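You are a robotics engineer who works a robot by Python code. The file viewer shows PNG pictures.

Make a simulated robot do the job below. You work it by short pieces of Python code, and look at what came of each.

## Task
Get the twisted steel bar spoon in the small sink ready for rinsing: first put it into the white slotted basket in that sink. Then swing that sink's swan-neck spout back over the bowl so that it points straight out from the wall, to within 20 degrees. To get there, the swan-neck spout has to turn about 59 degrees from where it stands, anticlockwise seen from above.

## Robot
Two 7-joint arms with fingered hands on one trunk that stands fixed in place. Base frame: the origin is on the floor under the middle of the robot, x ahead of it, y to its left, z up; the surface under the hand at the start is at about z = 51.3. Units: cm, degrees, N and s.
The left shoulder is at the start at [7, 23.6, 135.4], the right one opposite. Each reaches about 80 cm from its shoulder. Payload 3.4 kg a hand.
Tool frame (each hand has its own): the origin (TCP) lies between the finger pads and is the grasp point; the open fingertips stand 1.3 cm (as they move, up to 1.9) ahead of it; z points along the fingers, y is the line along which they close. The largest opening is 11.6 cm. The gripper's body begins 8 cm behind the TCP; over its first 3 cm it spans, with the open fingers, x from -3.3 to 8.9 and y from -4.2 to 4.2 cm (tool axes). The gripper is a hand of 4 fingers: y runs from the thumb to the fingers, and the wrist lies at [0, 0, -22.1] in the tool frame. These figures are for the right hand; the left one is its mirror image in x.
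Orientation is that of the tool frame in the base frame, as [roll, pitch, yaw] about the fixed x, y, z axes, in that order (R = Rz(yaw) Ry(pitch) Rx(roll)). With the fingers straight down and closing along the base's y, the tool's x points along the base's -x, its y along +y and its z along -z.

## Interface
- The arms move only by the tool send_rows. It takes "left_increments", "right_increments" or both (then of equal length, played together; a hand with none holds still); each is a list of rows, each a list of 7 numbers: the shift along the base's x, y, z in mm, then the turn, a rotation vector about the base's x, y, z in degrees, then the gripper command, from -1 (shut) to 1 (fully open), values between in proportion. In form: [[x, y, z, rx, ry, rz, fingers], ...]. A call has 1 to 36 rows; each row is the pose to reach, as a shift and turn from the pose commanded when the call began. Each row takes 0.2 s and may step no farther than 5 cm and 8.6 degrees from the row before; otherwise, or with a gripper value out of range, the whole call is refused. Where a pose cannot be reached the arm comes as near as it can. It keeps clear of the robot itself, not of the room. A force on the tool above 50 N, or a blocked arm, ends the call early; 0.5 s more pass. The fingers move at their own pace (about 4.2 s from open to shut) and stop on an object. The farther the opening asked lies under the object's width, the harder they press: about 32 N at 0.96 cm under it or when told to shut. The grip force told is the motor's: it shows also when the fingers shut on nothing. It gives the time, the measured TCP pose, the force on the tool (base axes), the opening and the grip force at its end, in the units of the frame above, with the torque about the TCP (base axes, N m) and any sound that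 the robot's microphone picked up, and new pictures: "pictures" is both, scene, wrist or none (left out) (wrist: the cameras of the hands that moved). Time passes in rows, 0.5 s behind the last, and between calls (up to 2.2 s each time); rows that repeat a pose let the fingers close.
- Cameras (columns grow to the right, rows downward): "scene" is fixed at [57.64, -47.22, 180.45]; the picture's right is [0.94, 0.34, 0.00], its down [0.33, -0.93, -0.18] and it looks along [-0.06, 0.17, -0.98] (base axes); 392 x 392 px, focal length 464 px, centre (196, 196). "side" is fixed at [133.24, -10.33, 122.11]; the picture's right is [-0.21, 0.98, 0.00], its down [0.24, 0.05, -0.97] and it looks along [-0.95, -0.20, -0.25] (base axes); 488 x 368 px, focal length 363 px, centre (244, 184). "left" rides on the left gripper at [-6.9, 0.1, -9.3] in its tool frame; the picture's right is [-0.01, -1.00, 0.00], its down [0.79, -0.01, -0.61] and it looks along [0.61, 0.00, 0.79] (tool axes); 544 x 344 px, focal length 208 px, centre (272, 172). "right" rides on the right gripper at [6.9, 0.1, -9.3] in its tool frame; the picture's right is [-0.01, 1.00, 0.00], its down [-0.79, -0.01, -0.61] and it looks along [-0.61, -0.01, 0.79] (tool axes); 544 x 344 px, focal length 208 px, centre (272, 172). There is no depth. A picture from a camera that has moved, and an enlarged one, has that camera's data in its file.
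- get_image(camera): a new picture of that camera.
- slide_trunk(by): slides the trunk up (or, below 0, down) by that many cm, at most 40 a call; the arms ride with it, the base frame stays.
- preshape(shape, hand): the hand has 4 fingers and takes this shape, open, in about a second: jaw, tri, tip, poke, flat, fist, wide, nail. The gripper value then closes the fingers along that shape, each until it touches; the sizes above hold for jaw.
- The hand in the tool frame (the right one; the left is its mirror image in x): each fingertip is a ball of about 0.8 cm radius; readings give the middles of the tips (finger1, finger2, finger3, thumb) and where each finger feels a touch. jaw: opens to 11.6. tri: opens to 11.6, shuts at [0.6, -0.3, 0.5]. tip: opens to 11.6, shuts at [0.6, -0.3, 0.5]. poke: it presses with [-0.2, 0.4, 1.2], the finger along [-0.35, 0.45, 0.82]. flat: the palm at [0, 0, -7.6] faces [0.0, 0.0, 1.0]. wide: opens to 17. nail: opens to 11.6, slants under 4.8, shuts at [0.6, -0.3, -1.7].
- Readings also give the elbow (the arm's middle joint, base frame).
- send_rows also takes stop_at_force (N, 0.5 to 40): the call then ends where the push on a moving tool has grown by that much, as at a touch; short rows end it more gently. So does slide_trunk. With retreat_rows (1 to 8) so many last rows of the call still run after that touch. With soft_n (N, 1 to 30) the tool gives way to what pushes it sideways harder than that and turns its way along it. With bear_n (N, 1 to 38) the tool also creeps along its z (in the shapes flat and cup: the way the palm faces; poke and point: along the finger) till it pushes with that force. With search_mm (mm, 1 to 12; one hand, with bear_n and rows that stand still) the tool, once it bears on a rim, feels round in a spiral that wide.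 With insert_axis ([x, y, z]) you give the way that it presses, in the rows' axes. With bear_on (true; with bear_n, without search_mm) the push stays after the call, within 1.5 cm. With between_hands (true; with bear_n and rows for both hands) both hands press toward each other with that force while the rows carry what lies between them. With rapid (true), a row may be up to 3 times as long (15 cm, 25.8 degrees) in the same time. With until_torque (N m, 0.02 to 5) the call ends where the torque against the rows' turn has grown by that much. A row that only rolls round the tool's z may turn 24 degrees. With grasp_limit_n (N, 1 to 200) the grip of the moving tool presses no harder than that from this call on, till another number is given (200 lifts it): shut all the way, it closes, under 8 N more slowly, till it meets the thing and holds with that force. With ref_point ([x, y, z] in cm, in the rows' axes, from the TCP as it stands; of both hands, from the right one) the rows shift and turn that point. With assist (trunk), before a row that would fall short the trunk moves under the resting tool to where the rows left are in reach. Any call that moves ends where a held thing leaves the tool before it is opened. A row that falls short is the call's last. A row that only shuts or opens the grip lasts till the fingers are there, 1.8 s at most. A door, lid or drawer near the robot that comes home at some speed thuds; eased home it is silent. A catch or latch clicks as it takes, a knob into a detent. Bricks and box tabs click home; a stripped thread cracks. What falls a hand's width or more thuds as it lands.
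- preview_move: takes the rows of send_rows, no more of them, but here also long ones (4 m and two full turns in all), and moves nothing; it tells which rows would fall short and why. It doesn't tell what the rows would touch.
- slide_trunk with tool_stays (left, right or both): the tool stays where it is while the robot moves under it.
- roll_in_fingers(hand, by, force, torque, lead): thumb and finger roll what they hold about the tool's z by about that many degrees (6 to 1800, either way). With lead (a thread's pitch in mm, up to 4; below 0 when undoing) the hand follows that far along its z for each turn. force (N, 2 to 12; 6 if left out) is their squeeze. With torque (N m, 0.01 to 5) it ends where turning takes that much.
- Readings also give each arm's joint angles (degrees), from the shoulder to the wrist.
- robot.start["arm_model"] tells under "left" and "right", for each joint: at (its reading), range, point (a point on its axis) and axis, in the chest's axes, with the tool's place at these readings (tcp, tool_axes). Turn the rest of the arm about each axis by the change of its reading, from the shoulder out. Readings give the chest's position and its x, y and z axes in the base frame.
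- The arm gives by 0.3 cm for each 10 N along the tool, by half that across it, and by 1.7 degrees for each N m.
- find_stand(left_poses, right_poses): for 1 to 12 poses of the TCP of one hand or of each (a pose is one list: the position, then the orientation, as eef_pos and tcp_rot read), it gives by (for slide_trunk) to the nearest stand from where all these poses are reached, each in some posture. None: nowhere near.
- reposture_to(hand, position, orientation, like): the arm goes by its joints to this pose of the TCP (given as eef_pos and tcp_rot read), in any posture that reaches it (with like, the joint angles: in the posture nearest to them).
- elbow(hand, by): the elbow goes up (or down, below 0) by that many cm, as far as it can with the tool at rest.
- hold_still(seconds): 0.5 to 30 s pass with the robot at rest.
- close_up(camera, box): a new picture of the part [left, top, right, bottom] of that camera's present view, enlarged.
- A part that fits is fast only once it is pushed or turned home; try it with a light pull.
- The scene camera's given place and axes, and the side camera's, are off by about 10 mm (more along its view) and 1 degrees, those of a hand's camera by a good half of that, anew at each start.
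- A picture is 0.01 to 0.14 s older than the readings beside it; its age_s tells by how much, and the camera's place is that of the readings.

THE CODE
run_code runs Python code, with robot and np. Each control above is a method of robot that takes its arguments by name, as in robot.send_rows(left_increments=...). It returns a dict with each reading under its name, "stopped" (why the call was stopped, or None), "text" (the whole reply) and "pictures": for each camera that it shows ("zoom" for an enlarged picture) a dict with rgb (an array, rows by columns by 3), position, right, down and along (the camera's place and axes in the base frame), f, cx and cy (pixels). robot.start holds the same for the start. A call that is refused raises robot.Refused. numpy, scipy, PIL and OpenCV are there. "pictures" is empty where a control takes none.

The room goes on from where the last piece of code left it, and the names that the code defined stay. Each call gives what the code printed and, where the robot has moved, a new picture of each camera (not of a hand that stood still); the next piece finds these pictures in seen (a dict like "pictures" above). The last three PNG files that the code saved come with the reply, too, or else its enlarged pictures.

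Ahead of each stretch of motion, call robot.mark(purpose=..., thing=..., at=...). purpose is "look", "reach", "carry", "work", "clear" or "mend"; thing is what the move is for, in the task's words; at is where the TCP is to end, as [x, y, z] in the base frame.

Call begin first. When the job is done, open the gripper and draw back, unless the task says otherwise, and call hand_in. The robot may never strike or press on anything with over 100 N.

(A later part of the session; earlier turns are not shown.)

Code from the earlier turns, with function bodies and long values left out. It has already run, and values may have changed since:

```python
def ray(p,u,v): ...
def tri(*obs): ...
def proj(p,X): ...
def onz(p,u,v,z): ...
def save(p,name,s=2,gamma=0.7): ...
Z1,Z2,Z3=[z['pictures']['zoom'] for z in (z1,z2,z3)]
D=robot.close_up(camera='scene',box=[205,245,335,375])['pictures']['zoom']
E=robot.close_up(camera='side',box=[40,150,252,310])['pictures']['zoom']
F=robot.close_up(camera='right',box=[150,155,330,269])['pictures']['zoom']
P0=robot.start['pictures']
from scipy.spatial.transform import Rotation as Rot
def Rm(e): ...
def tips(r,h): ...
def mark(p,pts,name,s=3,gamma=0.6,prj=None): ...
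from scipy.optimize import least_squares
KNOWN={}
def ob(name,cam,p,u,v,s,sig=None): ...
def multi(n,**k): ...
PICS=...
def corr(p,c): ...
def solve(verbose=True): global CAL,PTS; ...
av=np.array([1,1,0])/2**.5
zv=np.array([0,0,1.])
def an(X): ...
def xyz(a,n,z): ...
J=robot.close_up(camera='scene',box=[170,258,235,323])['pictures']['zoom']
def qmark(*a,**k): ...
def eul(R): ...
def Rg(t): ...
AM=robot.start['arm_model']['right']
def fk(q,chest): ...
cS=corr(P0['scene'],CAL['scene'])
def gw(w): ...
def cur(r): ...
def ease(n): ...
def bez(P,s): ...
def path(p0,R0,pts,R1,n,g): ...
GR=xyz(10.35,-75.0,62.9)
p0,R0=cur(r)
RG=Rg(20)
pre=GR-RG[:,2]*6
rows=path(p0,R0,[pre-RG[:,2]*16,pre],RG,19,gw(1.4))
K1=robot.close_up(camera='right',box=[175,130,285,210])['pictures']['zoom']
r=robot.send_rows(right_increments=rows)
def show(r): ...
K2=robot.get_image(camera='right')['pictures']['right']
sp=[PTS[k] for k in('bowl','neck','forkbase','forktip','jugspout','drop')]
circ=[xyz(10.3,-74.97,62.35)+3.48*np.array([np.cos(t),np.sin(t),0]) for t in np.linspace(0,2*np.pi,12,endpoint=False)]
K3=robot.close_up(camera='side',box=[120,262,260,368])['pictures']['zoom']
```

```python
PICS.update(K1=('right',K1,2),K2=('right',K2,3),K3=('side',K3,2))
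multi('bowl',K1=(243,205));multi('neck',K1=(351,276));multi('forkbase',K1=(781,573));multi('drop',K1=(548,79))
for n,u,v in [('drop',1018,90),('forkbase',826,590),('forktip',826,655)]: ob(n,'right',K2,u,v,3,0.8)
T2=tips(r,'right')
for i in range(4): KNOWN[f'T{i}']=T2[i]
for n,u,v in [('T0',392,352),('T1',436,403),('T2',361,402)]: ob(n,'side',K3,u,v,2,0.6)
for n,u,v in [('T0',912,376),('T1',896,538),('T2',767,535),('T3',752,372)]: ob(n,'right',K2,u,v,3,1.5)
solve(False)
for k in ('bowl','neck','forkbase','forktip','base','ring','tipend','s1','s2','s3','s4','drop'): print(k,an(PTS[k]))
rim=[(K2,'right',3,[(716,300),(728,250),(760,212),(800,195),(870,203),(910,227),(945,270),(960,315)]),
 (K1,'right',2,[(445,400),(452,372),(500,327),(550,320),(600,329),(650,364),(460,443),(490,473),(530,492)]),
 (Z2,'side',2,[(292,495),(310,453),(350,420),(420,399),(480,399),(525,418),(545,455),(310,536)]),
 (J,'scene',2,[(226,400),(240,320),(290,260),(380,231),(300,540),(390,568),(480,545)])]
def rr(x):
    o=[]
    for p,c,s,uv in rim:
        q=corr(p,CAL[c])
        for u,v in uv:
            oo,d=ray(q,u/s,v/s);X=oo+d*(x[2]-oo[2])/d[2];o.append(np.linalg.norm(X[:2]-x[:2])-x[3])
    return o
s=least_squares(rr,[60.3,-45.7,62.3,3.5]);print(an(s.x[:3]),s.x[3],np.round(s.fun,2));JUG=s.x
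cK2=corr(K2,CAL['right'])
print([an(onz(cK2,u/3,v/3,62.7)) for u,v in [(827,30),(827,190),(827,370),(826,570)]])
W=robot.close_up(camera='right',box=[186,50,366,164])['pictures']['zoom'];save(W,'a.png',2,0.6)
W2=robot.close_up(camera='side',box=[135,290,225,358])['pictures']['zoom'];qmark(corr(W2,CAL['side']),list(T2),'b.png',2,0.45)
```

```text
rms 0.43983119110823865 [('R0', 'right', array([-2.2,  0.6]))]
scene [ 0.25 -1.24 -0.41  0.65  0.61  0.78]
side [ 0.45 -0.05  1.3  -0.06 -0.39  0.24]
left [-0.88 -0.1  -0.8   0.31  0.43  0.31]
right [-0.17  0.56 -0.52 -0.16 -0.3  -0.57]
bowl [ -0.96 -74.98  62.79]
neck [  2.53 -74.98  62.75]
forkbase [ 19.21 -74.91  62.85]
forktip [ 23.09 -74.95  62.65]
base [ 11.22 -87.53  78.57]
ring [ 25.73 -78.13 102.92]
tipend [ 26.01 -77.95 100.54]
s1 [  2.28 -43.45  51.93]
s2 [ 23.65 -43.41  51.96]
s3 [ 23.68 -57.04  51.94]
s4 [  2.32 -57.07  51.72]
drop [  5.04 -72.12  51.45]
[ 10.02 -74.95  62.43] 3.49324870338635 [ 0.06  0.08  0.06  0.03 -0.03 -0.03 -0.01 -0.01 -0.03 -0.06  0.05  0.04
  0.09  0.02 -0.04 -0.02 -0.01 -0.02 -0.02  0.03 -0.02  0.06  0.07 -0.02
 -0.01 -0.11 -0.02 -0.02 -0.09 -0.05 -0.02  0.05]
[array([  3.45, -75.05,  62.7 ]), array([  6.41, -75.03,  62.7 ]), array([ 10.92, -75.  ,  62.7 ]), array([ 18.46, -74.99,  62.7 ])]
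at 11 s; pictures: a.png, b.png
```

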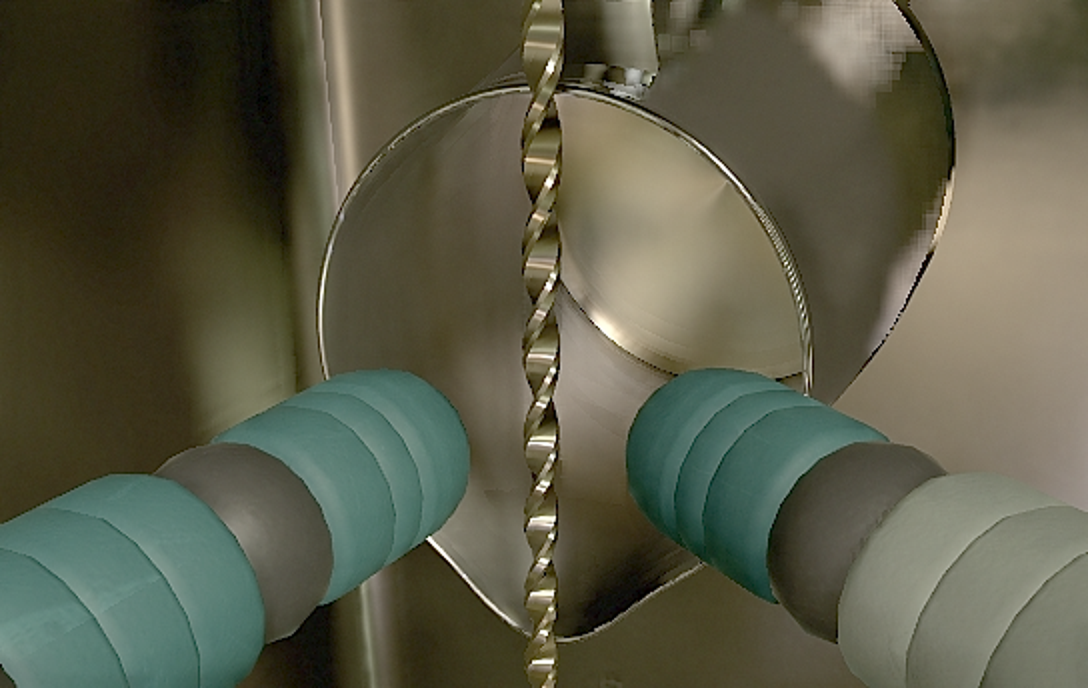

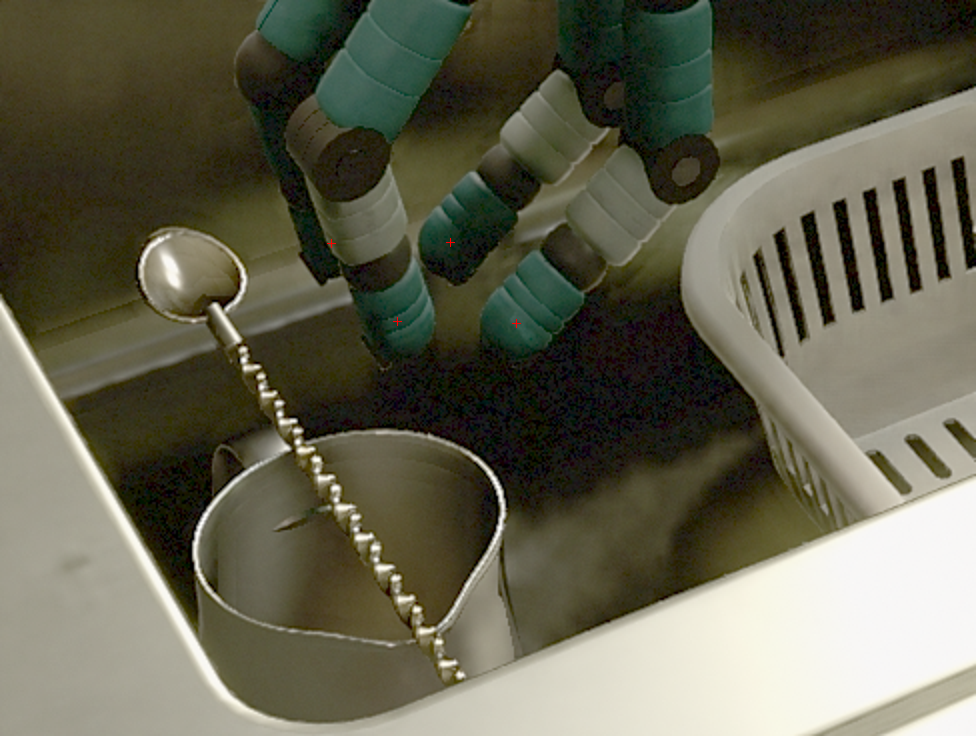

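```python
RG=Rg(14);SP=xyz(10.1,-74.98,62.72)
GR=SP-RG@np.array([0,0.16,0.40])
p0,R0=cur(r)
rows=path(p0,R0,[GR-RG[:,2]*2.5,GR],RG,10,gw(1.4))
pv=robot.preview_move(right_increments=rows)['text'];print(pv,GR,an(GR))
if pv.startswith('every'):
    robot.mark(purpose='reach',thing='twisted steel bar spoon',at=[float(v) for v in GR.round(1)])
    r=robot.send_rows(right_increments=rows,stop_at_force=3);show(r)
    print([an(t) for t in tips(r,'right')])
    W=robot.close_up(camera='right',box=[166,70,386,209])['pictures']['zoom'];qmark(corr(W,CAL['right']),[SP+av*d for d in(-1.9,0,1.9)]+list(tips(r,'right')),'a.png',2,0.6)
    W2=robot.close_up(camera='side',box=[135,295,215,355])['pictures']['zoom'];qmark(corr(W2,CAL['side']),list(tips(r,'right')),'b.png',2,0.45)
```

```text
every row is in reach
right fingertips at the last pose, as now bent (base frame): [[58.0, -46.2, 62.2], [60.6, -43.5, 62.2], [62.6, -45.5, 63.0], [60.0, -48.2, 62.9]] [ 60.20199553 -45.91843855  63.14682579] [ 10.1  -75.04  63.15]
clock: 14.0
right_eef_pos: [60.32, -45.85, 63.15]
right_tcp_rot: [-166.1, -0.1, -135.1]
right_force: [1.1, -2.1, -0.1]
right_moment: [0.04, 0.0, -0.01]
right_width: 1.42
right_finger_force: 0.1
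right_shape: jaw
right_fingertips: [[1.85, 1.51, 0.49], [-1.87, 1.45, 0.35], [-1.9, -1.42, 0.38], [1.89, -1.48, 0.54]]
right_touch: [-, [-2.26, 2.35, 0.27], -, -]
right_joint angles: [62.3, 40.0, -74.4, 41.1, -113.1, 62.8, 49.3]
right_elbow: [27.52, -39.07, 94.16]
right joints allow a turn about the tool's z of: [120.0, -220.0]
trunk travel left (down, up): [-55.0, 39.0]
chest position: [0.33, -0.15, 104.41]
an [ 10.23 -75.07  63.15] elbow [ -8.17 -47.09  94.16] None
[array([  8.38, -73.72,  62.31]), array([ 12.1 , -73.75,  62.46]), array([ 12.13, -76.55,  63.12]), array([  8.34, -76.64,  62.98])]
at 14 s; pictures: scene, right, side, a.png, b.png
```

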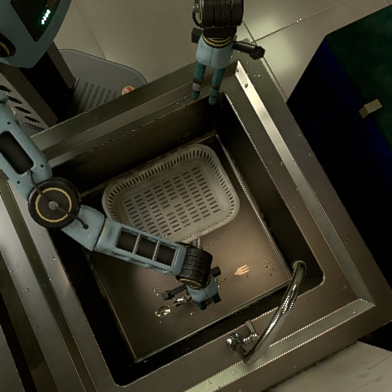

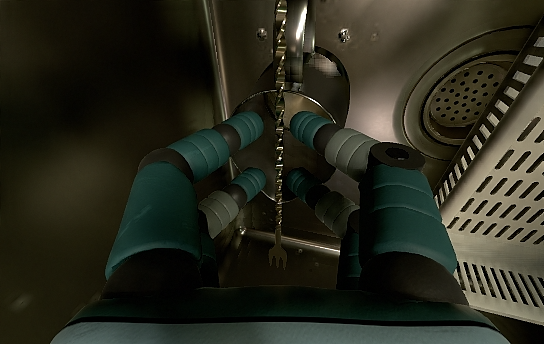

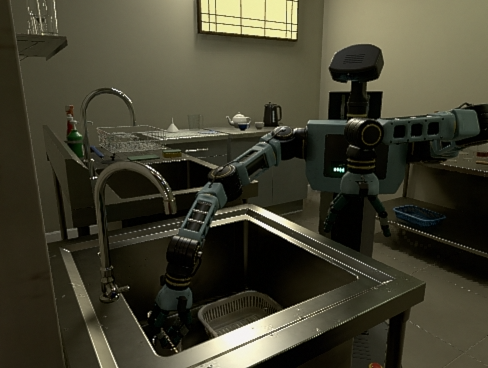

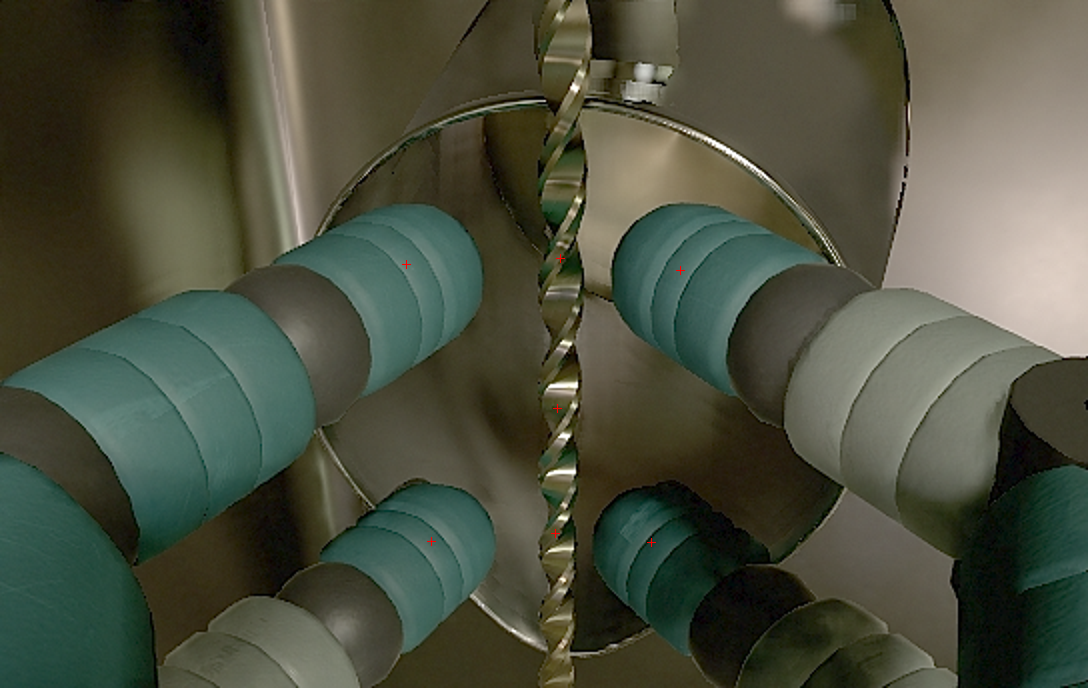

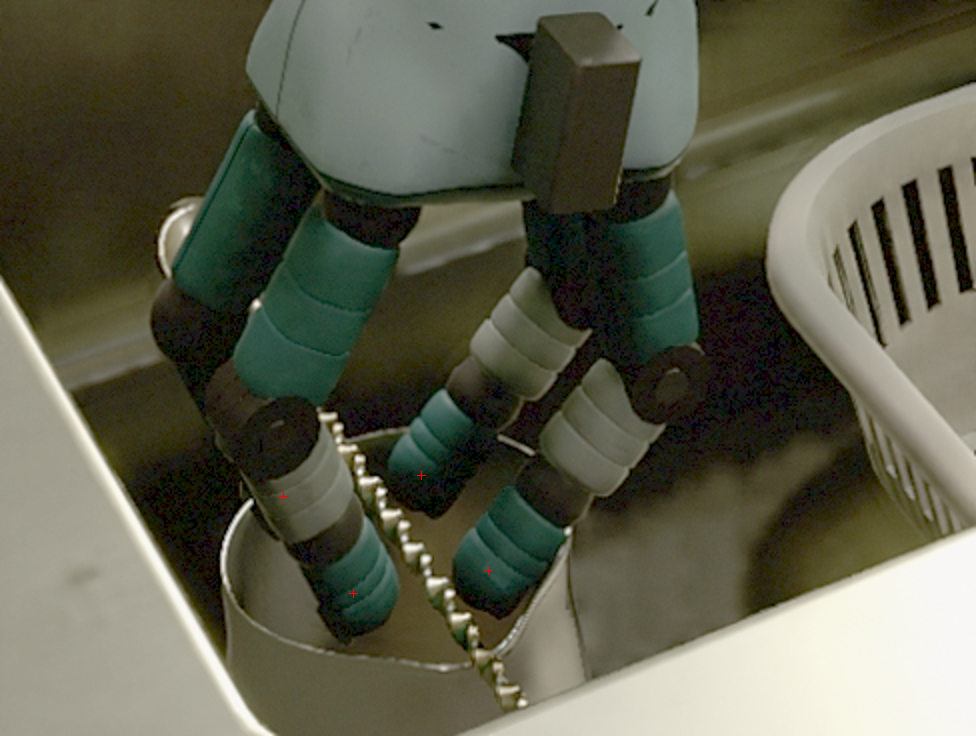

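```python
r=robot.send_rows(right_increments=[[0,0,0,0,0,0,-1]]*3,grasp_limit_n=12);show(r)
W=robot.close_up(camera='right',box=[166,70,386,209])['pictures']['zoom'];save(W,'a.png',2,0.6)
W2=robot.close_up(camera='side',box=[135,295,215,355])['pictures']['zoom'];save(W2,'b.png',2,0.45)
```

```text
clock: 15.6
right_eef_pos: [60.31, -45.87, 63.1]
right_tcp_rot: [-166.1, 0.0, -135.1]
right_force: [0.3, 0.5, -0.1]
right_mean force: [0.05, 0.05, 0.63]
right_moment: [-0.01, -0.01, 0.01]
right_width: 0.06
right_finger_force: 11.9
right_shape: jaw
right_fingertips: [[1.99, 0.83, 0.49], [-1.93, 0.81, 0.41], [-1.89, -0.76, 0.41], [1.86, -0.72, 0.4]]
right_touch: [[1.88, 0.38, 0.56], [-1.93, 0.21, 0.4], [-1.95, -0.22, 0.4], [1.86, -0.21, 0.32]]
right_joint angles: [62.2, 40.0, -74.4, 41.1, -113.0, 62.7, 49.2]
right_elbow: [27.52, -39.07, 94.16]
right joints allow a turn about the tool's z of: [120.0, -220.0]
trunk travel left (down, up): [-55.0, 39.0]
chest position: [0.34, -0.15, 104.41]
an [ 10.21 -75.08  63.1 ] elbow [ -8.17 -47.09  94.16] None
at 16 s; pictures: scene, right, side, a.png, b.png
```

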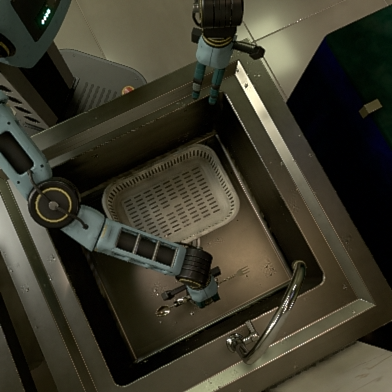

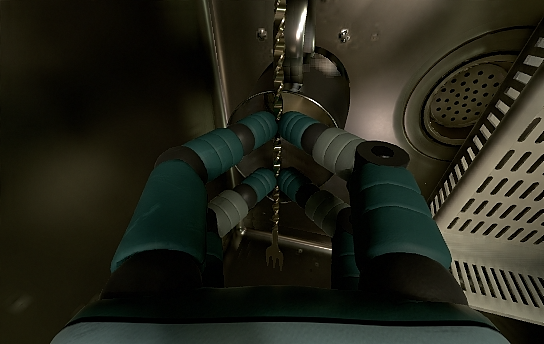

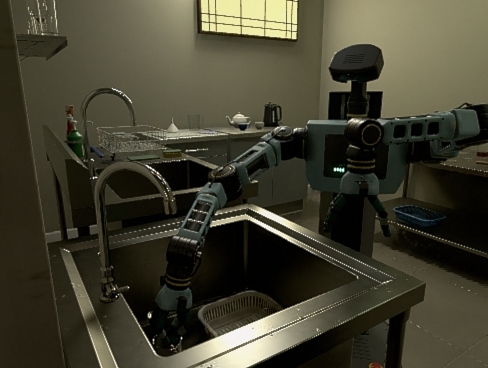

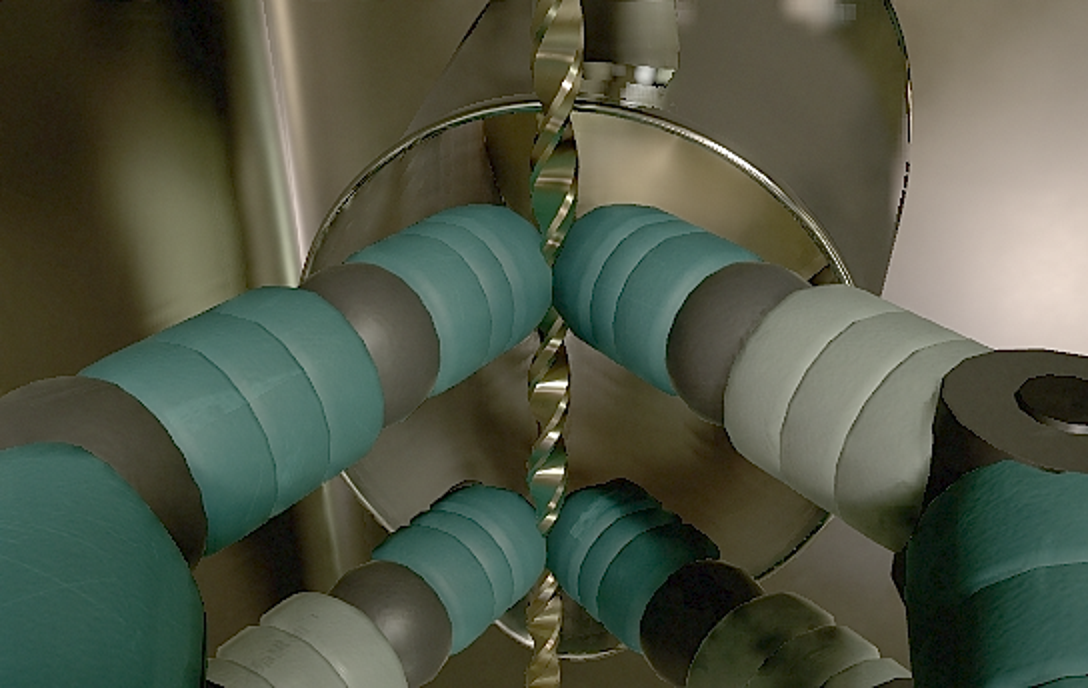

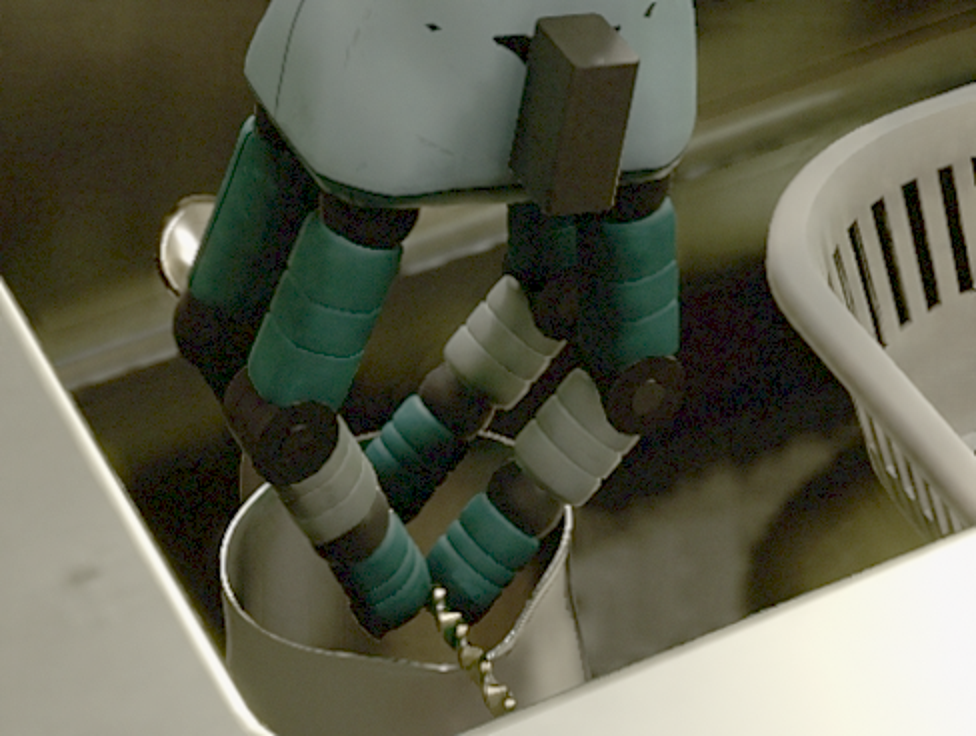

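```python
def simik(r,rows,p0=None,R0=None):
    q=np.array(r['right_joint angles'],float);ch=np.array(r['chest position']);p0,R0,_=fk(q,ch);out=[]
    for row in rows:
        pt=p0+np.array(row[:3])/10;Rt=Rot.from_rotvec(row[3:6],degrees=True).as_matrix()@R0
        for it in range(8):
            p,R,pp=fk(q,ch);e=np.r_[pt-p,20*Rot.from_matrix(Rt@R.T).as_rotvec()]
            Jm=np.zeros((6,7))
            for i in range(7):
                d=q.copy();d[i]+=.01;p2,R2,_=fk(d,ch);Jm[:,i]=np.r_[p2-p,20*Rot.from_matrix(R2@R.T).as_rotvec()]/.01
            q=q+Jm.T@np.linalg.solve(Jm@Jm.T+1e-3*np.eye(6),e)
        out.append((q.round(0),an(pp[3]),an(pp[5]),an(p)))
    return out
p0,R0=cur(r);RB=Rg(3)
OV=xyz(13.1,-50.2,59.0)
rows=path(p0,R0,[p0+[0,0,8],OV+[0,0,13],OV],RB,18,-1)
sim=simik(r,rows+path(p0,R0,[OV-[0,0,5.5]],RB,1,-1))
for o in sim[::3]: print(o)
pv=robot.preview_move(right_increments=rows)['text'];print(pv)
if pv.startswith('every') and min(o[1][2] for o in sim)>87:
    robot.mark(purpose='carry',thing='twisted steel bar spoon',at=[float(v) for v in xyz(13.1,-50.2,53.5).round(1)])
    r=robot.send_rows(right_increments=rows);show(r)
    W=robot.close_up(camera='scene',box=[80,125,280,325])['pictures']['zoom'];save(W,'a.png',2,0.6)
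    W2=robot.close_up(camera='side',box=[120,150,410,368])['pictures']['zoom'];save(W2,'b.png',2,0.55)
    K4=robot.get_image(camera='right')['pictures']['right'];save(K4,'c.png',2,0.6)
```

```text
(array([  62.,   40.,  -74.,   41., -113.,   63.,   49.]), array([ -8.22, -47.1 ,  94.7 ]), array([ 10.21, -69.42,  85.13]), array([ 10.26, -74.83,  63.66]))
(array([  64.,   44.,  -74.,   49., -113.,   67.,   52.]), array([ -9.93, -47.62,  95.66]), array([ 10.32, -68.93,  87.56]), array([ 10.37, -73.89,  65.99]))
(array([  63.,   53.,  -74.,   71., -113.,   74.,   64.]), array([-13.93, -47.95,  96.81]), array([ 10.94, -64.44,  90.59]), array([ 10.99, -68.53,  68.83]))
(array([  60.,   58.,  -75.,   93., -114.,   78.,   80.]), array([-16.6 , -47.59,  96.83]), array([ 12.02, -56.17,  90.79]), array([ 12.07, -59.19,  68.85]))
(array([  55.,   57.,  -78.,  101., -117.,   77.,   91.]), array([-16.42, -47.05,  95.11]), array([ 12.85, -50.01,  87.1 ]), array([ 12.9 , -52.05,  65.05]))
(array([  51.,   53.,  -80.,   97., -120.,   72.,   92.]), array([-15.41, -46.45,  93.23]), array([ 13.08, -48.61,  82.61]), array([ 13.14, -50.02,  60.52]))
(array([  47.,   47.,  -83.,   85., -122.,   64.,   90.]), array([-13.48, -45.27,  90.54]), array([ 13.09, -48.67,  75.98]), array([ 13.15, -49.95,  53.88]))
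every row is in reach
right fingertips at the last pose, as now bent (base frame): [[42.8, -26.9, 58.4], [45.5, -24.2, 58.5], [46.6, -25.4, 58.6], [43.9, -28.0, 58.6]]
clock: 19.6
right_eef_pos: [44.47, -26.16, 59.12]
right_tcp_rot: [-176.7, 0.2, -134.8]
right_force: [-0.4, -0.2, -0.1]
right_moment: [-0.02, 0.02, 0.03]
right_width: 0.06
right_finger_force: 12.2
right_shape: jaw
right_fingertips: [[1.99, 0.83, 0.49], [-1.93, 0.81, 0.41], [-1.89, -0.76, 0.41], [1.86, -0.72, 0.4]]
right_touch: [[1.96, 0.27, 0.54], [-1.93, 0.21, 0.38], [-1.95, -0.17, 0.3], [1.93, -0.21, 0.43]]
right_joint angles: [49.1, 52.3, -78.9, 95.3, -120.8, 71.0, 91.3]
right_elbow: [21.78, -43.43, 92.54]
right joints allow a turn about the tool's z of: [110.0, -270.0]
trunk travel left (down, up): [-55.0, 39.0]
chest position: [0.3, -0.12, 104.41]
an [ 12.95 -49.94  59.12] elbow [-15.31 -46.11  92.54] None
at 20 s; pictures: scene, right, side, a.png, b.png, c.png
```

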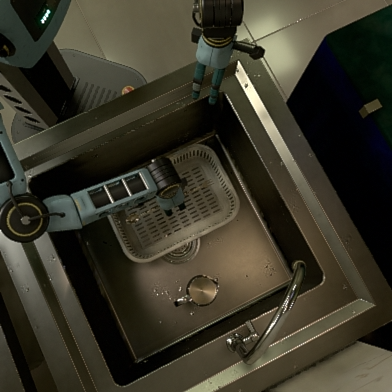

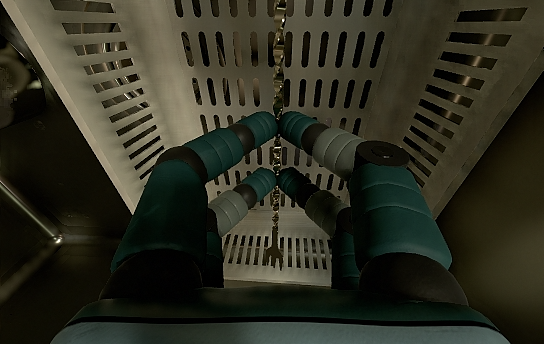

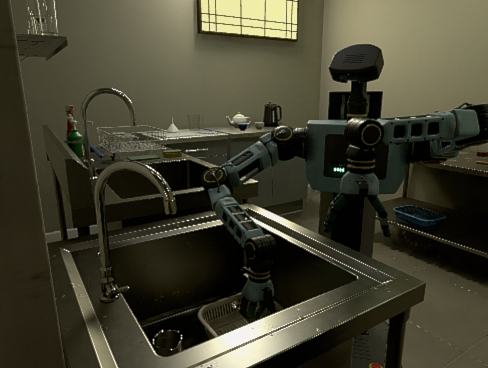

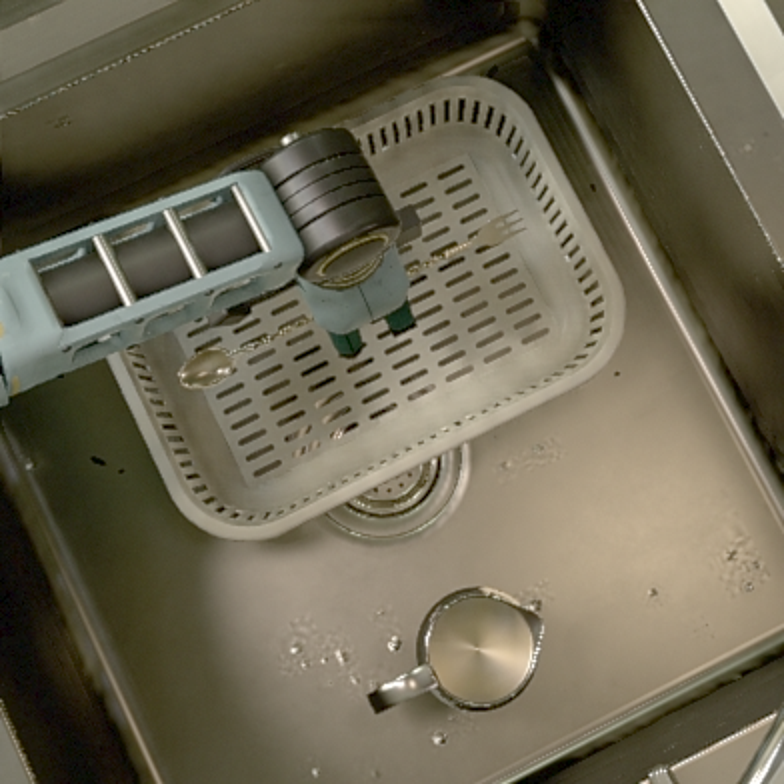

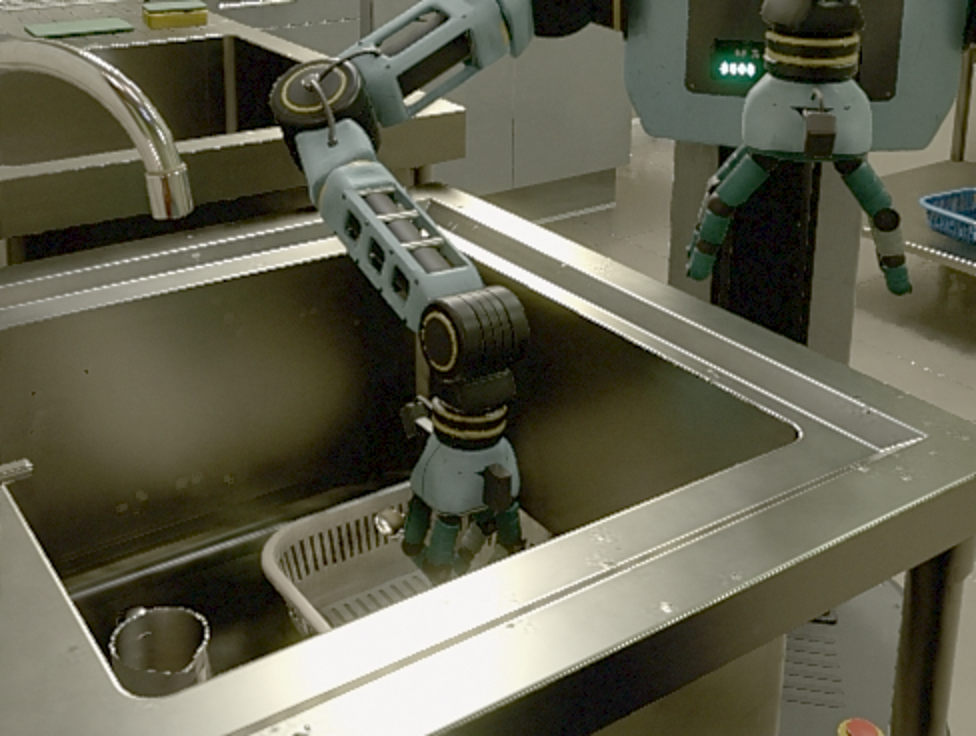

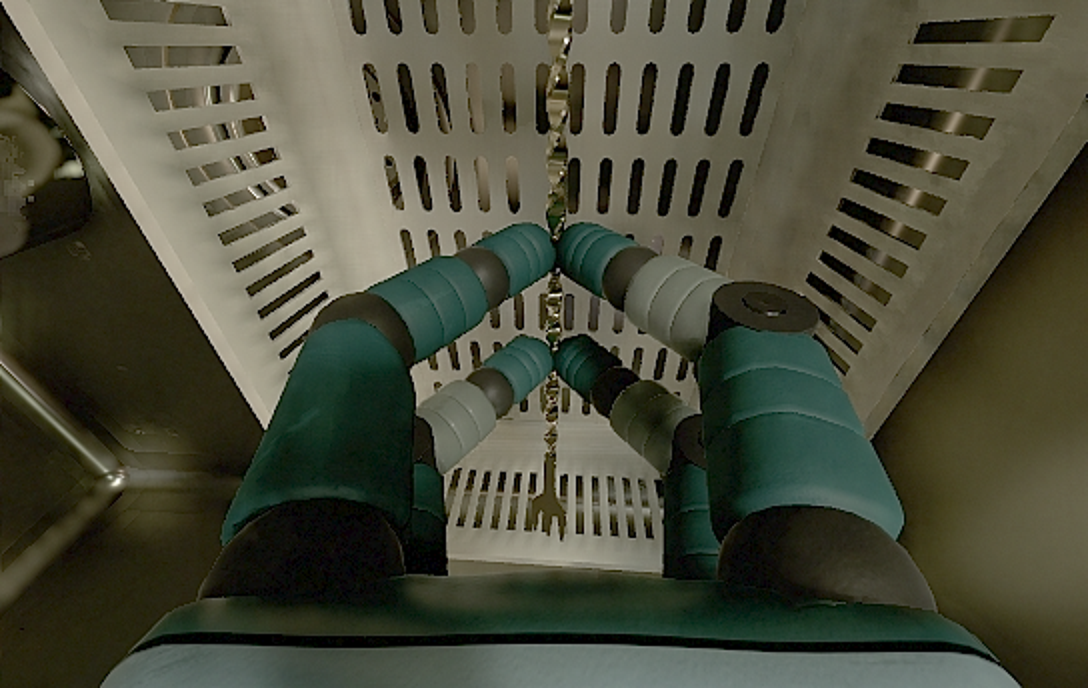

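```python
p0,R0=cur(r);PL=xyz(13.05,-50.15,53.45)
rows=path(p0,R0,[PL],R0,9,-1)
r=robot.send_rows(right_increments=rows,stop_at_force=2.5);show(r)
W=robot.close_up(camera='scene',box=[90,130,250,290])['pictures']['zoom'];save(W,'a.png',2,0.6)
K4=robot.get_image(camera='right')['pictures']['right'];save(K4,'c.png',2,0.6)
```

```text
clock: 22.6
right_eef_pos: [44.87, -26.19, 53.35]
right_tcp_rot: [-176.7, 0.2, -134.8]
right_force: [-0.1, -0.2, -0.1]
right_moment: [0.01, 0.01, 0.0]
right_width: 0.06
right_finger_force: 12.1
right_shape: jaw
right_fingertips: [[1.99, 0.83, 0.49], [-1.93, 0.81, 0.41], [-1.89, -0.76, 0.41], [1.86, -0.72, 0.4]]
right_touch: [[1.91, 0.31, 0.57], [-1.89, 0.14, 0.38], [-1.97, -0.2, 0.45], [1.86, -0.26, 0.52]]
right_joint angles: [46.6, 46.2, -82.6, 84.1, -122.6, 63.3, 89.3]
right_elbow: [22.79, -41.51, 90.65]
right joints allow a turn about the tool's z of: [90.0, -270.0]
trunk travel left (down, up): [-55.0, 39.0]
chest position: [0.3, -0.12, 104.45]
an [ 13.21 -50.25  53.35] elbow [-13.24 -45.47  90.65] None
at 23 s; pictures: scene, right, side, a.png, c.png
```

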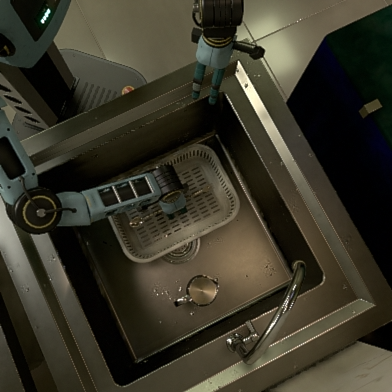

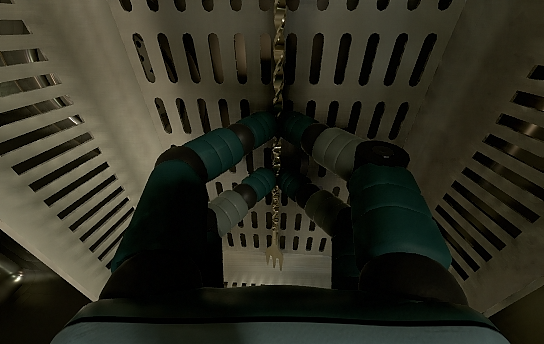

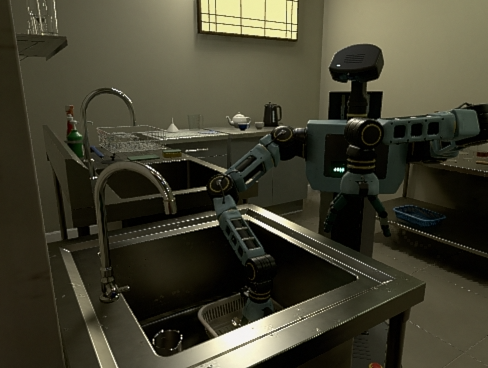

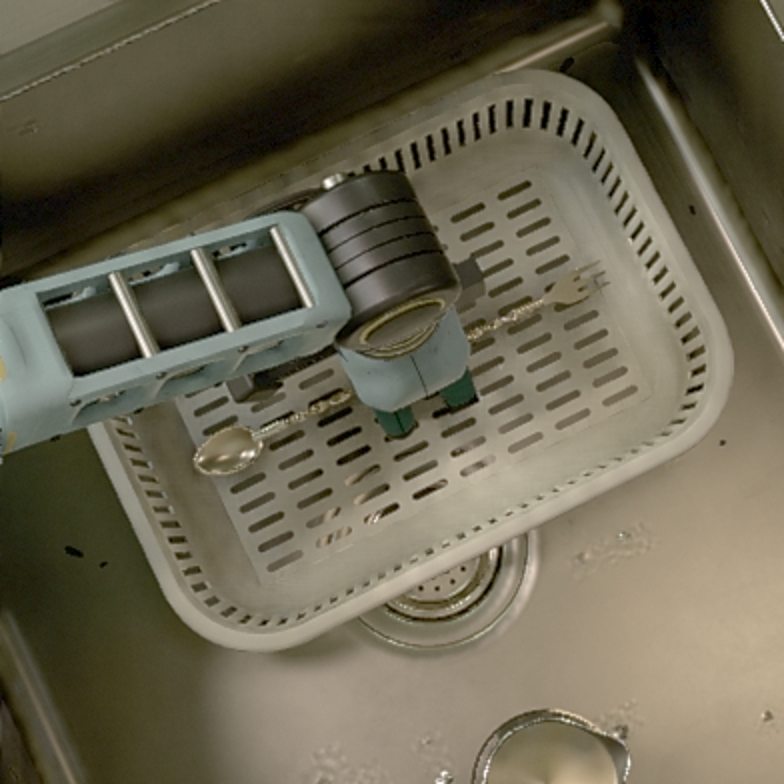

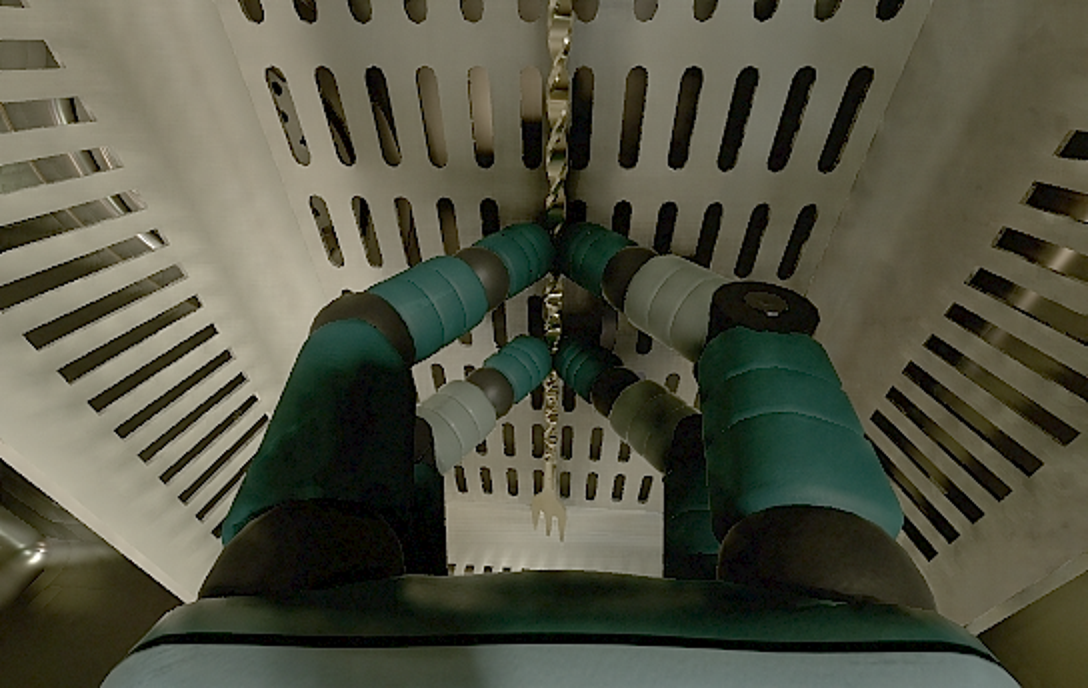

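```python
cl=[(D,'scene',[(205,612),(300,665),(365,562),(440,442),(495,352),(545,255),(575,170)]),
(E,'side',[(320,682),(306,545),(295,400),(283,280),(277,200),(296,130),(345,84),(400,73),(460,82),(520,115),(570,172),(595,228)]),
(F,'right',[(417,105),(391,185),(350,300),(312,420),(305,465),(330,535),(400,582),(520,606),(620,588),(675,547),(698,507)])]
def spout(x,n=200):
    x0,y0,ph,Ra,zc=x;u=np.array([np.cos(np.radians(ph)),np.sin(np.radians(ph)),0]);b=np.array([x0,y0,0])
    return np.array([b+zv*z for z in np.linspace(78,zc,n,endpoint=False)]+[b+u*Ra*(1-np.cos(t))+zv*(zc+Ra*np.sin(t)) for t in np.linspace(0,np.pi*1.02,n)])
def cres(x,cl):
    Pn=spout(x);o=[]
    for p,c,uv in cl:
        q=corr(p,CAL[c]);v=Pn-q['position'];z=v@q['along'];I=np.c_[q['cx']+q['f']*(v@q['right'])/z,q['cy']+q['f']*(v@q['down'])/z]
        for w in uv:
            w=np.array(w)/2;d=I[1:]-I[:-1];t=np.clip(((w-I[:-1])*d).sum(1)/(d*d).sum(1),0,1);e=np.linalg.norm(I[:-1]+d*t[:,None]-w,axis=1);i=e.argmin();o.append(e[i]*z[i]/q['f'])
    return o
s=least_squares(cres,[69.8,-54,78,8.7,102],args=(cl,));SPT=s.x;print(s.x,np.round(s.fun,2));print(PTS['base'],PTS['ring'],PTS['tipend'])
print('wall dir',np.degrees(np.arctan2(*(PTS['bo2']-PTS['bo3'])[[1,0]])),'normal',np.degrees(np.arctan2(*(PTS['bo1']-PTS['bo2'])[[1,0]])))
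def Rz(a): return Rot.from_euler('z',a,degrees=True).as_matrix()
def Rside(az,pitch):
    p=np.radians(pitch);z=np.array([np.cos(p),0,-np.sin(p)]);y=np.array([0,1.,0]);return Rz(az)@np.array([np.cross(y,z),y,z]).T
AX=np.array([SPT[0],SPT[1],0])
p0,R0=cur(r)
for az,pitch,T in [(-30,0,[73.3,-37.2,103.3]),(-45,0,[73.3,-37.2,103.3]),(-15,0,[73.3,-37.2,103.3]),(-30,10,[73.3,-37.2,103.3])]:
    R1=Rside(az,pitch);T=np.array(T)
    rows=path(p0,R0,[p0+[0,0,25],T-R1[:,2]*20,T],R1,20,0)
    for a_ in np.linspace(0,58,7)[1:]:
        rows+=path(p0,R0,[AX+Rz(a_)@(T-AX)],Rz(a_)@R1,1,0)
    sim=simik(r,rows);print(az,pitch)
    for i in (6,9,12,15,19,21,23,25): print('  ',*sim[i])
```

```text
[ 69.72986035 -53.93457521  77.51053165   8.95588106  99.799095  ] [0.18 0.2  0.19 0.22 0.09 0.04 0.08 0.11 0.07 0.15 0.19 0.08 0.02 0.12
 0.29 0.17 0.01 0.07 0.02 0.02 0.07 0.01 0.06 0.27 0.48 0.06 0.14 0.11
 0.13 0.01]
[ 69.8238225  -53.96080393  78.56681071] [ 73.43481351 -37.05209959 102.92362459] [ 73.51049235 -36.72511274 100.54049021]
wall dir 44.83798511995145 normal 135.43803646042545
-30 0
   [  53.   70.  -72.  125. -135.   70.  121.] [-22.01 -46.22  97.97] [  8.01 -44.13  93.15] [ 14.66 -52.03  73.56]
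   [  61.   72.  -63.  131. -142.   76.  136.] [-22.29 -46.62 100.38] [  7.92 -43.23 102.64] [ 17.47 -56.77  87.95]
   [  66.   63.  -60.  120. -159.   78.  146.] [-18.15 -47.93 100.02] [ 11.56 -46.26 106.68] [ 21.07 -64.5   98.48]
   [  68.   51.  -60.  100. -179.   71.  157.] [-12.89 -48.46  98.81] [ 16.6  -52.05 105.68] [ 24.04 -72.72 102.89]
   [  69.   43.  -61.   83. -191.   65.  167.] [ -8.89 -48.18  98.12] [ 19.91 -56.55 103.55] [ 25.57 -77.96 103.55]
   [  61.   66.  -58.  105. -181.   46.  168.] [-19.88 -47.36  99.54] [  9.25 -55.4  103.55] [ 21.68 -73.73 103.55]
   [  54.   87.  -55.  110. -183.   14.  181.] [-28.14 -43.61 103.74] [ -1.19 -57.85 103.55] [ 16.6  -71.03 103.55]
   [  71.   96.  -74.   99. -171.  -25.  172.] [-30.89 -41.26 105.27] [-10.23 -63.61 103.55] [ 10.92 -70.16 103.55]
-45 0
   [  54.   65.  -73.  124. -139.   76.  126.] [-20.06 -46.66  96.93] [  9.93 -42.87  92.98] [ 15.5  -51.92  73.56]
   [  63.   60.  -66.  127. -149.   90.  141.] [-17.21 -47.85  98.51] [ 12.31 -41.21 102.29] [ 19.41 -56.51  87.95]
   [  71.   49.  -65.  112. -167.   94.  149.] [-11.52 -48.58  99.29] [ 17.83 -44.22 106.28] [ 23.31 -64.2   98.48]
   [  74.   39.  -67.   89. -185.   86.  161.] [ -6.79 -48.18  99.55] [ 23.01 -50.68 105.47] [ 25.25 -72.56 102.89]
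   [  76.   32.  -68.   70. -194.   79.  171.] [ -3.38 -47.35  99.68] [ 25.65 -55.82 103.55] [ 25.57 -77.96 103.55]
   [  68.   57.  -65.  102. -186.   68.  171.] [-15.46 -48.35  99.44] [ 14.42 -52.81 103.55] [ 21.68 -73.73 103.55]
   [  62.   82.  -63.  117. -181.   40.  178.] [-26.32 -44.81 102.88] [  2.83 -53.69 103.55] [ 16.6  -71.03 103.55]
   [  95.   99.  -97.  112. -207.    1.  206.] [-32.13 -39.98 104.2 ] [ -7.75 -58.28 103.74] [ 10.94 -70.14 103.6 ]
-15 0
   [  52.   74.  -72.  124. -130.   63.  115.] [-23.61 -45.74  99.  ] [  6.33 -45.71  93.29] [ 13.88 -52.36  73.56]
   [  59.   82.  -62.  131. -132.   61.  128.] [-26.43 -44.72 102.63] [  4.02 -46.1  102.93] [ 15.66 -57.52  87.95]
   [  64.   76.  -57.  122. -147.   58.  140.] [-23.96 -46.07 102.03] [  5.91 -49.66 107.  ] [ 18.98 -65.36  98.48]
   [  63.   62.  -55.  104. -168.   52.  152.] [-18.22 -47.81  99.45] [ 10.72 -54.94 105.85] [ 22.91 -73.18 102.89]
   [  63.   51.  -54.   88. -184.   46.  162.] [-13.37 -48.13  97.52] [ 14.56 -58.75 103.55] [ 25.57 -77.96 103.55]
   [  57.   72.  -53.  101. -171.   22.  161.] [-22.55 -46.48 100.23] [  4.93 -59.24 103.55] [ 21.68 -73.73 103.55]
   [  70.   87.  -71.   99. -177.  -12.  176.] [-27.8  -43.86 103.97] [ -3.99 -62.89 103.52] [ 16.6  -71.03 103.55]
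   [  70.   87.  -71.   81. -180.  -49.  179.] [-27.89 -43.8  104.03] [-11.2  -69.31 103.55] [ 10.92 -70.16 103.55]
-30 10
   [  54.   69.  -71.  123. -131.   72.  120.] [-21.43 -46.48  98.05] [  8.77 -44.83  94.2 ] [ 14.67 -52.08  74.13]
   [  65.   69.  -61.  128. -133.   81.  133.] [-21.04 -47.17 100.73] [  8.96 -44.33 105.38] [ 17.5  -56.88  89.26]
   [  72.   60.  -58.  115. -147.   84.  141.] [-16.5  -48.46 101.21] [ 12.42 -47.36 110.79] [ 21.11 -64.62  99.98]
   [  74.   50.  -60.   97. -165.   76.  150.] [-11.73 -48.8  100.62] [ 17.02 -52.75 109.96] [ 24.06 -72.78 103.71]
   [  74.   43.  -61.   81. -177.   68.  159.] [ -8.35 -48.49  99.95] [ 20.   -56.88 107.39] [ 25.57 -77.96 103.55]
   [  67.   65.  -57.  104. -162.   51.  154.] [-19.21 -47.75 100.65] [  9.44 -55.68 107.39] [ 21.68 -73.73 103.55]
   [  64.   86.  -59.  109. -131.   22.  132.] [-27.73 -43.92 104.09] [ -0.92 -58.05 107.39] [ 16.6  -71.03 103.55]
   [ 68.  95. -64.  98. -26.  28.  27.] [-30.67 -41.46 105.63] [ -9.91 -63.71 107.39] [ 10.92 -70.16 103.55]
at 23 s; pictures: none, as the robot has not moved
```

```python
def spout(x,n=200):
    x0,y0,ph,Ra,zc,te=x;u=np.array([np.cos(np.radians(ph)),np.sin(np.radians(ph)),0]);b=np.array([x0,y0,0]);te=np.radians(te)
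    e=b+u*Ra*(1-np.cos(te))+zv*(zc+Ra*np.sin(te));d=u*np.sin(te)+zv*np.cos(te)
    return np.array([b+zv*z for z in np.linspace(78,zc,n,endpoint=False)]+[b+u*Ra*(1-np.cos(t))+zv*(zc+Ra*np.sin(t)) for t in np.linspace(0,te,n)]+[e+d*k for k in (1,2,3,4)])
s=least_squares(cres,[69.8,-54,78,8.7,101,160],args=(cl,),loss='soft_l1',f_scale=.1);SPT=s.x;print(s.x,np.round(s.fun,2))
AX=np.array([SPT[0],SPT[1],0])
def grasp(th,ps,ph=None):
    ph=np.radians(SPT[2] if ph is None else ph);u=np.array([np.cos(ph),np.sin(ph),0]);w=np.cross(zv,u);th,ps=np.radians([th,ps])
    m=np.sin(th)*u+np.cos(th)*zv;tau=np.cos(th)*u-np.sin(th)*zv
    z=-(np.cos(ps)*m+np.sin(ps)*w)
    return AX+u*SPT[3]+zv*SPT[4]+SPT[3]*m,np.array([tau,np.cross(z,tau),z]).T
for th in (15,30,45):
  for ps in (40,52,65):
    T,R1=grasp(th,ps)
    rows=path(p0,R0,[p0+[0,0,30],T-R1[:,2]*20,T],R1,12,0)
    for a_ in np.linspace(0,58,7)[1:]:
        rows+=path(p0,R0,[AX+Rz(a_)@(T-AX)],Rz(a_)@R1,1,0)
    sim=simik(r,rows);Q=np.array([o[0] for o in sim]);print(th,ps,T.round(1),'min',Q.min(0),'max',Q.max(0))
    for i in (11,17): print('     ',*sim[i])
pts=spout(SPT,14)
qmark(corr(D,CAL['scene']),pts,'a.png',2);qmark(corr(E,CAL['side']),pts,'b.png',2);qmark(corr(F,CAL['right']),pts,'c.png',2)
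```

```text
[ 69.74040872 -53.91622577  77.46892706   8.97633561  99.7444615
 159.85267061] [0.16 0.21 0.19 0.23 0.1  0.02 0.06 0.12 0.08 0.14 0.18 0.06 0.06 0.07
 0.25 0.15 0.02 0.07 0.04 0.05 0.04 0.01 0.03 0.31 0.52 0.1  0.12 0.11
 0.1  0.06]
15 40 [ 72.2 -42.9 108.4] min [  47.   25.  -82.   28. -139.   64.   92.] max [ 103.   69.  -40.  115. -101.  102.  183.]
      [ 103.   25.  -58.   28. -139.   81.  183.] [ -0.64 -45.61 112.05] [ 16.87 -66.87 125.1 ] [ 20.76 -81.2  108.67]
      [  93.   52.  -40.   49. -101.   95.  124.] [-13.33 -48.85 107.69] [ -3.07 -71.67 125.1 ] [ 11.14 -75.96 108.67]
15 52 [ 72.2 -42.9 108.4] min [  47.   39.  -82.   53. -141.   64.   92.] max [ 92.  75. -36. 118. -88.  90. 193.]
      [  91.   39.  -53.   58. -141.   77.  193.] [ -6.61 -48.51 106.79] [ 14.42 -64.61 121.89] [ 20.76 -81.2  108.67]
      [ 85.  58. -36.  53. -88.  87. 122.] [-15.91 -48.74 105.48] [ -6.29 -72.56 121.89] [ 11.14 -75.96 108.67]
15 65 [ 72.2 -42.9 108.4] min [  47.   48.  -82.   55. -146.   56.   92.] max [ 81.  82. -34. 122. -72.  79. 200.]
      [  81.   48.  -50.   74. -146.   66.  200.] [-10.86 -49.04 103.31] [ 12.07 -62.98 117.77] [ 20.76 -81.2  108.67]
      [ 77.  62. -34.  55. -72.  79. 115.] [-18.15 -48.3  103.64] [ -8.92 -73.68 117.77] [ 11.14 -75.96 108.67]
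30 40 [ 72.7 -40.8 107.5] min [  47.   22.  -82.   34. -150.   64.   92.] max [100.  67. -39. 117. -98. 103. 185.]
      [ 100.   22.  -61.   34. -150.   83.  185.] [  0.94 -45.29 110.36] [ 22.16 -63.51 122.5 ] [ 22.59 -80.03 107.77]
      [ 78.  67. -39.  79. -98.  81. 131.] [-19.98 -47.8  104.2 ] [ -3.12 -65.4  122.5 ] [ 11.12 -73.8  107.77]
30 52 [ 72.7 -40.8 107.5] min [  47.   35.  -82.   61. -153.   64.   92.] max [ 90.  72. -35. 121. -83.  93. 191.]
      [  89.   35.  -56.   61. -153.   80.  191.] [ -4.6  -48.11 105.96] [ 19.03 -61.68 119.63] [ 22.59 -80.03 107.77]
      [ 70.  72. -35.  79. -83.  70. 122.] [-22.39 -46.89 103.39] [ -6.33 -67.09 119.63] [ 11.12 -73.8  107.77]
30 65 [ 72.7 -40.8 107.5] min [  47.   44.  -82.   76. -157.   48.   92.] max [ 80.  79. -35. 125. -63.  79. 195.]
      [  80.   44.  -52.   76. -157.   70.  195.] [ -8.98 -48.88 102.62] [ 15.82 -60.6  115.93] [ 22.59 -80.03 107.77]
      [ 64.  75. -35.  76. -63.  61. 108.] [-23.99 -46.13 102.93] [ -8.95 -69.24 115.93] [ 11.12 -73.8  107.77]
45 40 [ 73.1 -39.  106.1] min [  47.   18.  -82.   38. -161.   62.   93.] max [  96.   81.  -43.  119. -101.  105.  184.]
      [  96.   18.  -64.   38. -161.   85.  184.] [  2.67 -44.7  108.46] [ 26.7  -60.62 118.37] [ 24.16 -79.04 106.35]
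      [  70.   81.  -43.   99. -101.   62.  135.] [-25.8  -45.19 104.34] [ -3.17 -60.02 118.37] [ 11.1  -71.94 106.35]
45 52 [ 73.1 -39.  106.1] min [  47.   31.  -82.   62. -164.   48.   92.] max [ 87.  86. -42. 124. -81.  96. 187.]
      [  87.   31.  -60.   62. -164.   82.  187.] [ -2.85 -47.62 104.68] [ 22.99 -59.16 116.02] [ 24.16 -79.04 106.35]
      [ 64.  86. -42.  97. -81.  48. 120.] [-27.81 -43.87 104.77] [ -6.37 -62.4  116.02] [ 11.1  -71.94 106.35]
45 65 [ 73.1 -39.  106.1] min [  47.   41.  -82.   77. -167.   34.   92.] max [ 78.  88. -44. 127. -53.  82. 189.]
      [  78.   41.  -55.   77. -167.   72.  189.] [ -7.43 -48.59 101.6 ] [ 19.03 -58.55 113.01] [ 24.16 -79.04 106.35]
      [ 59.  88. -44.  90. -53.  41.  94.] [-28.41 -43.41 104.83] [ -8.98 -65.43 113.01] [ 11.1  -71.94 106.35]
at 23 s; pictures: a.png, b.png, c.png
```

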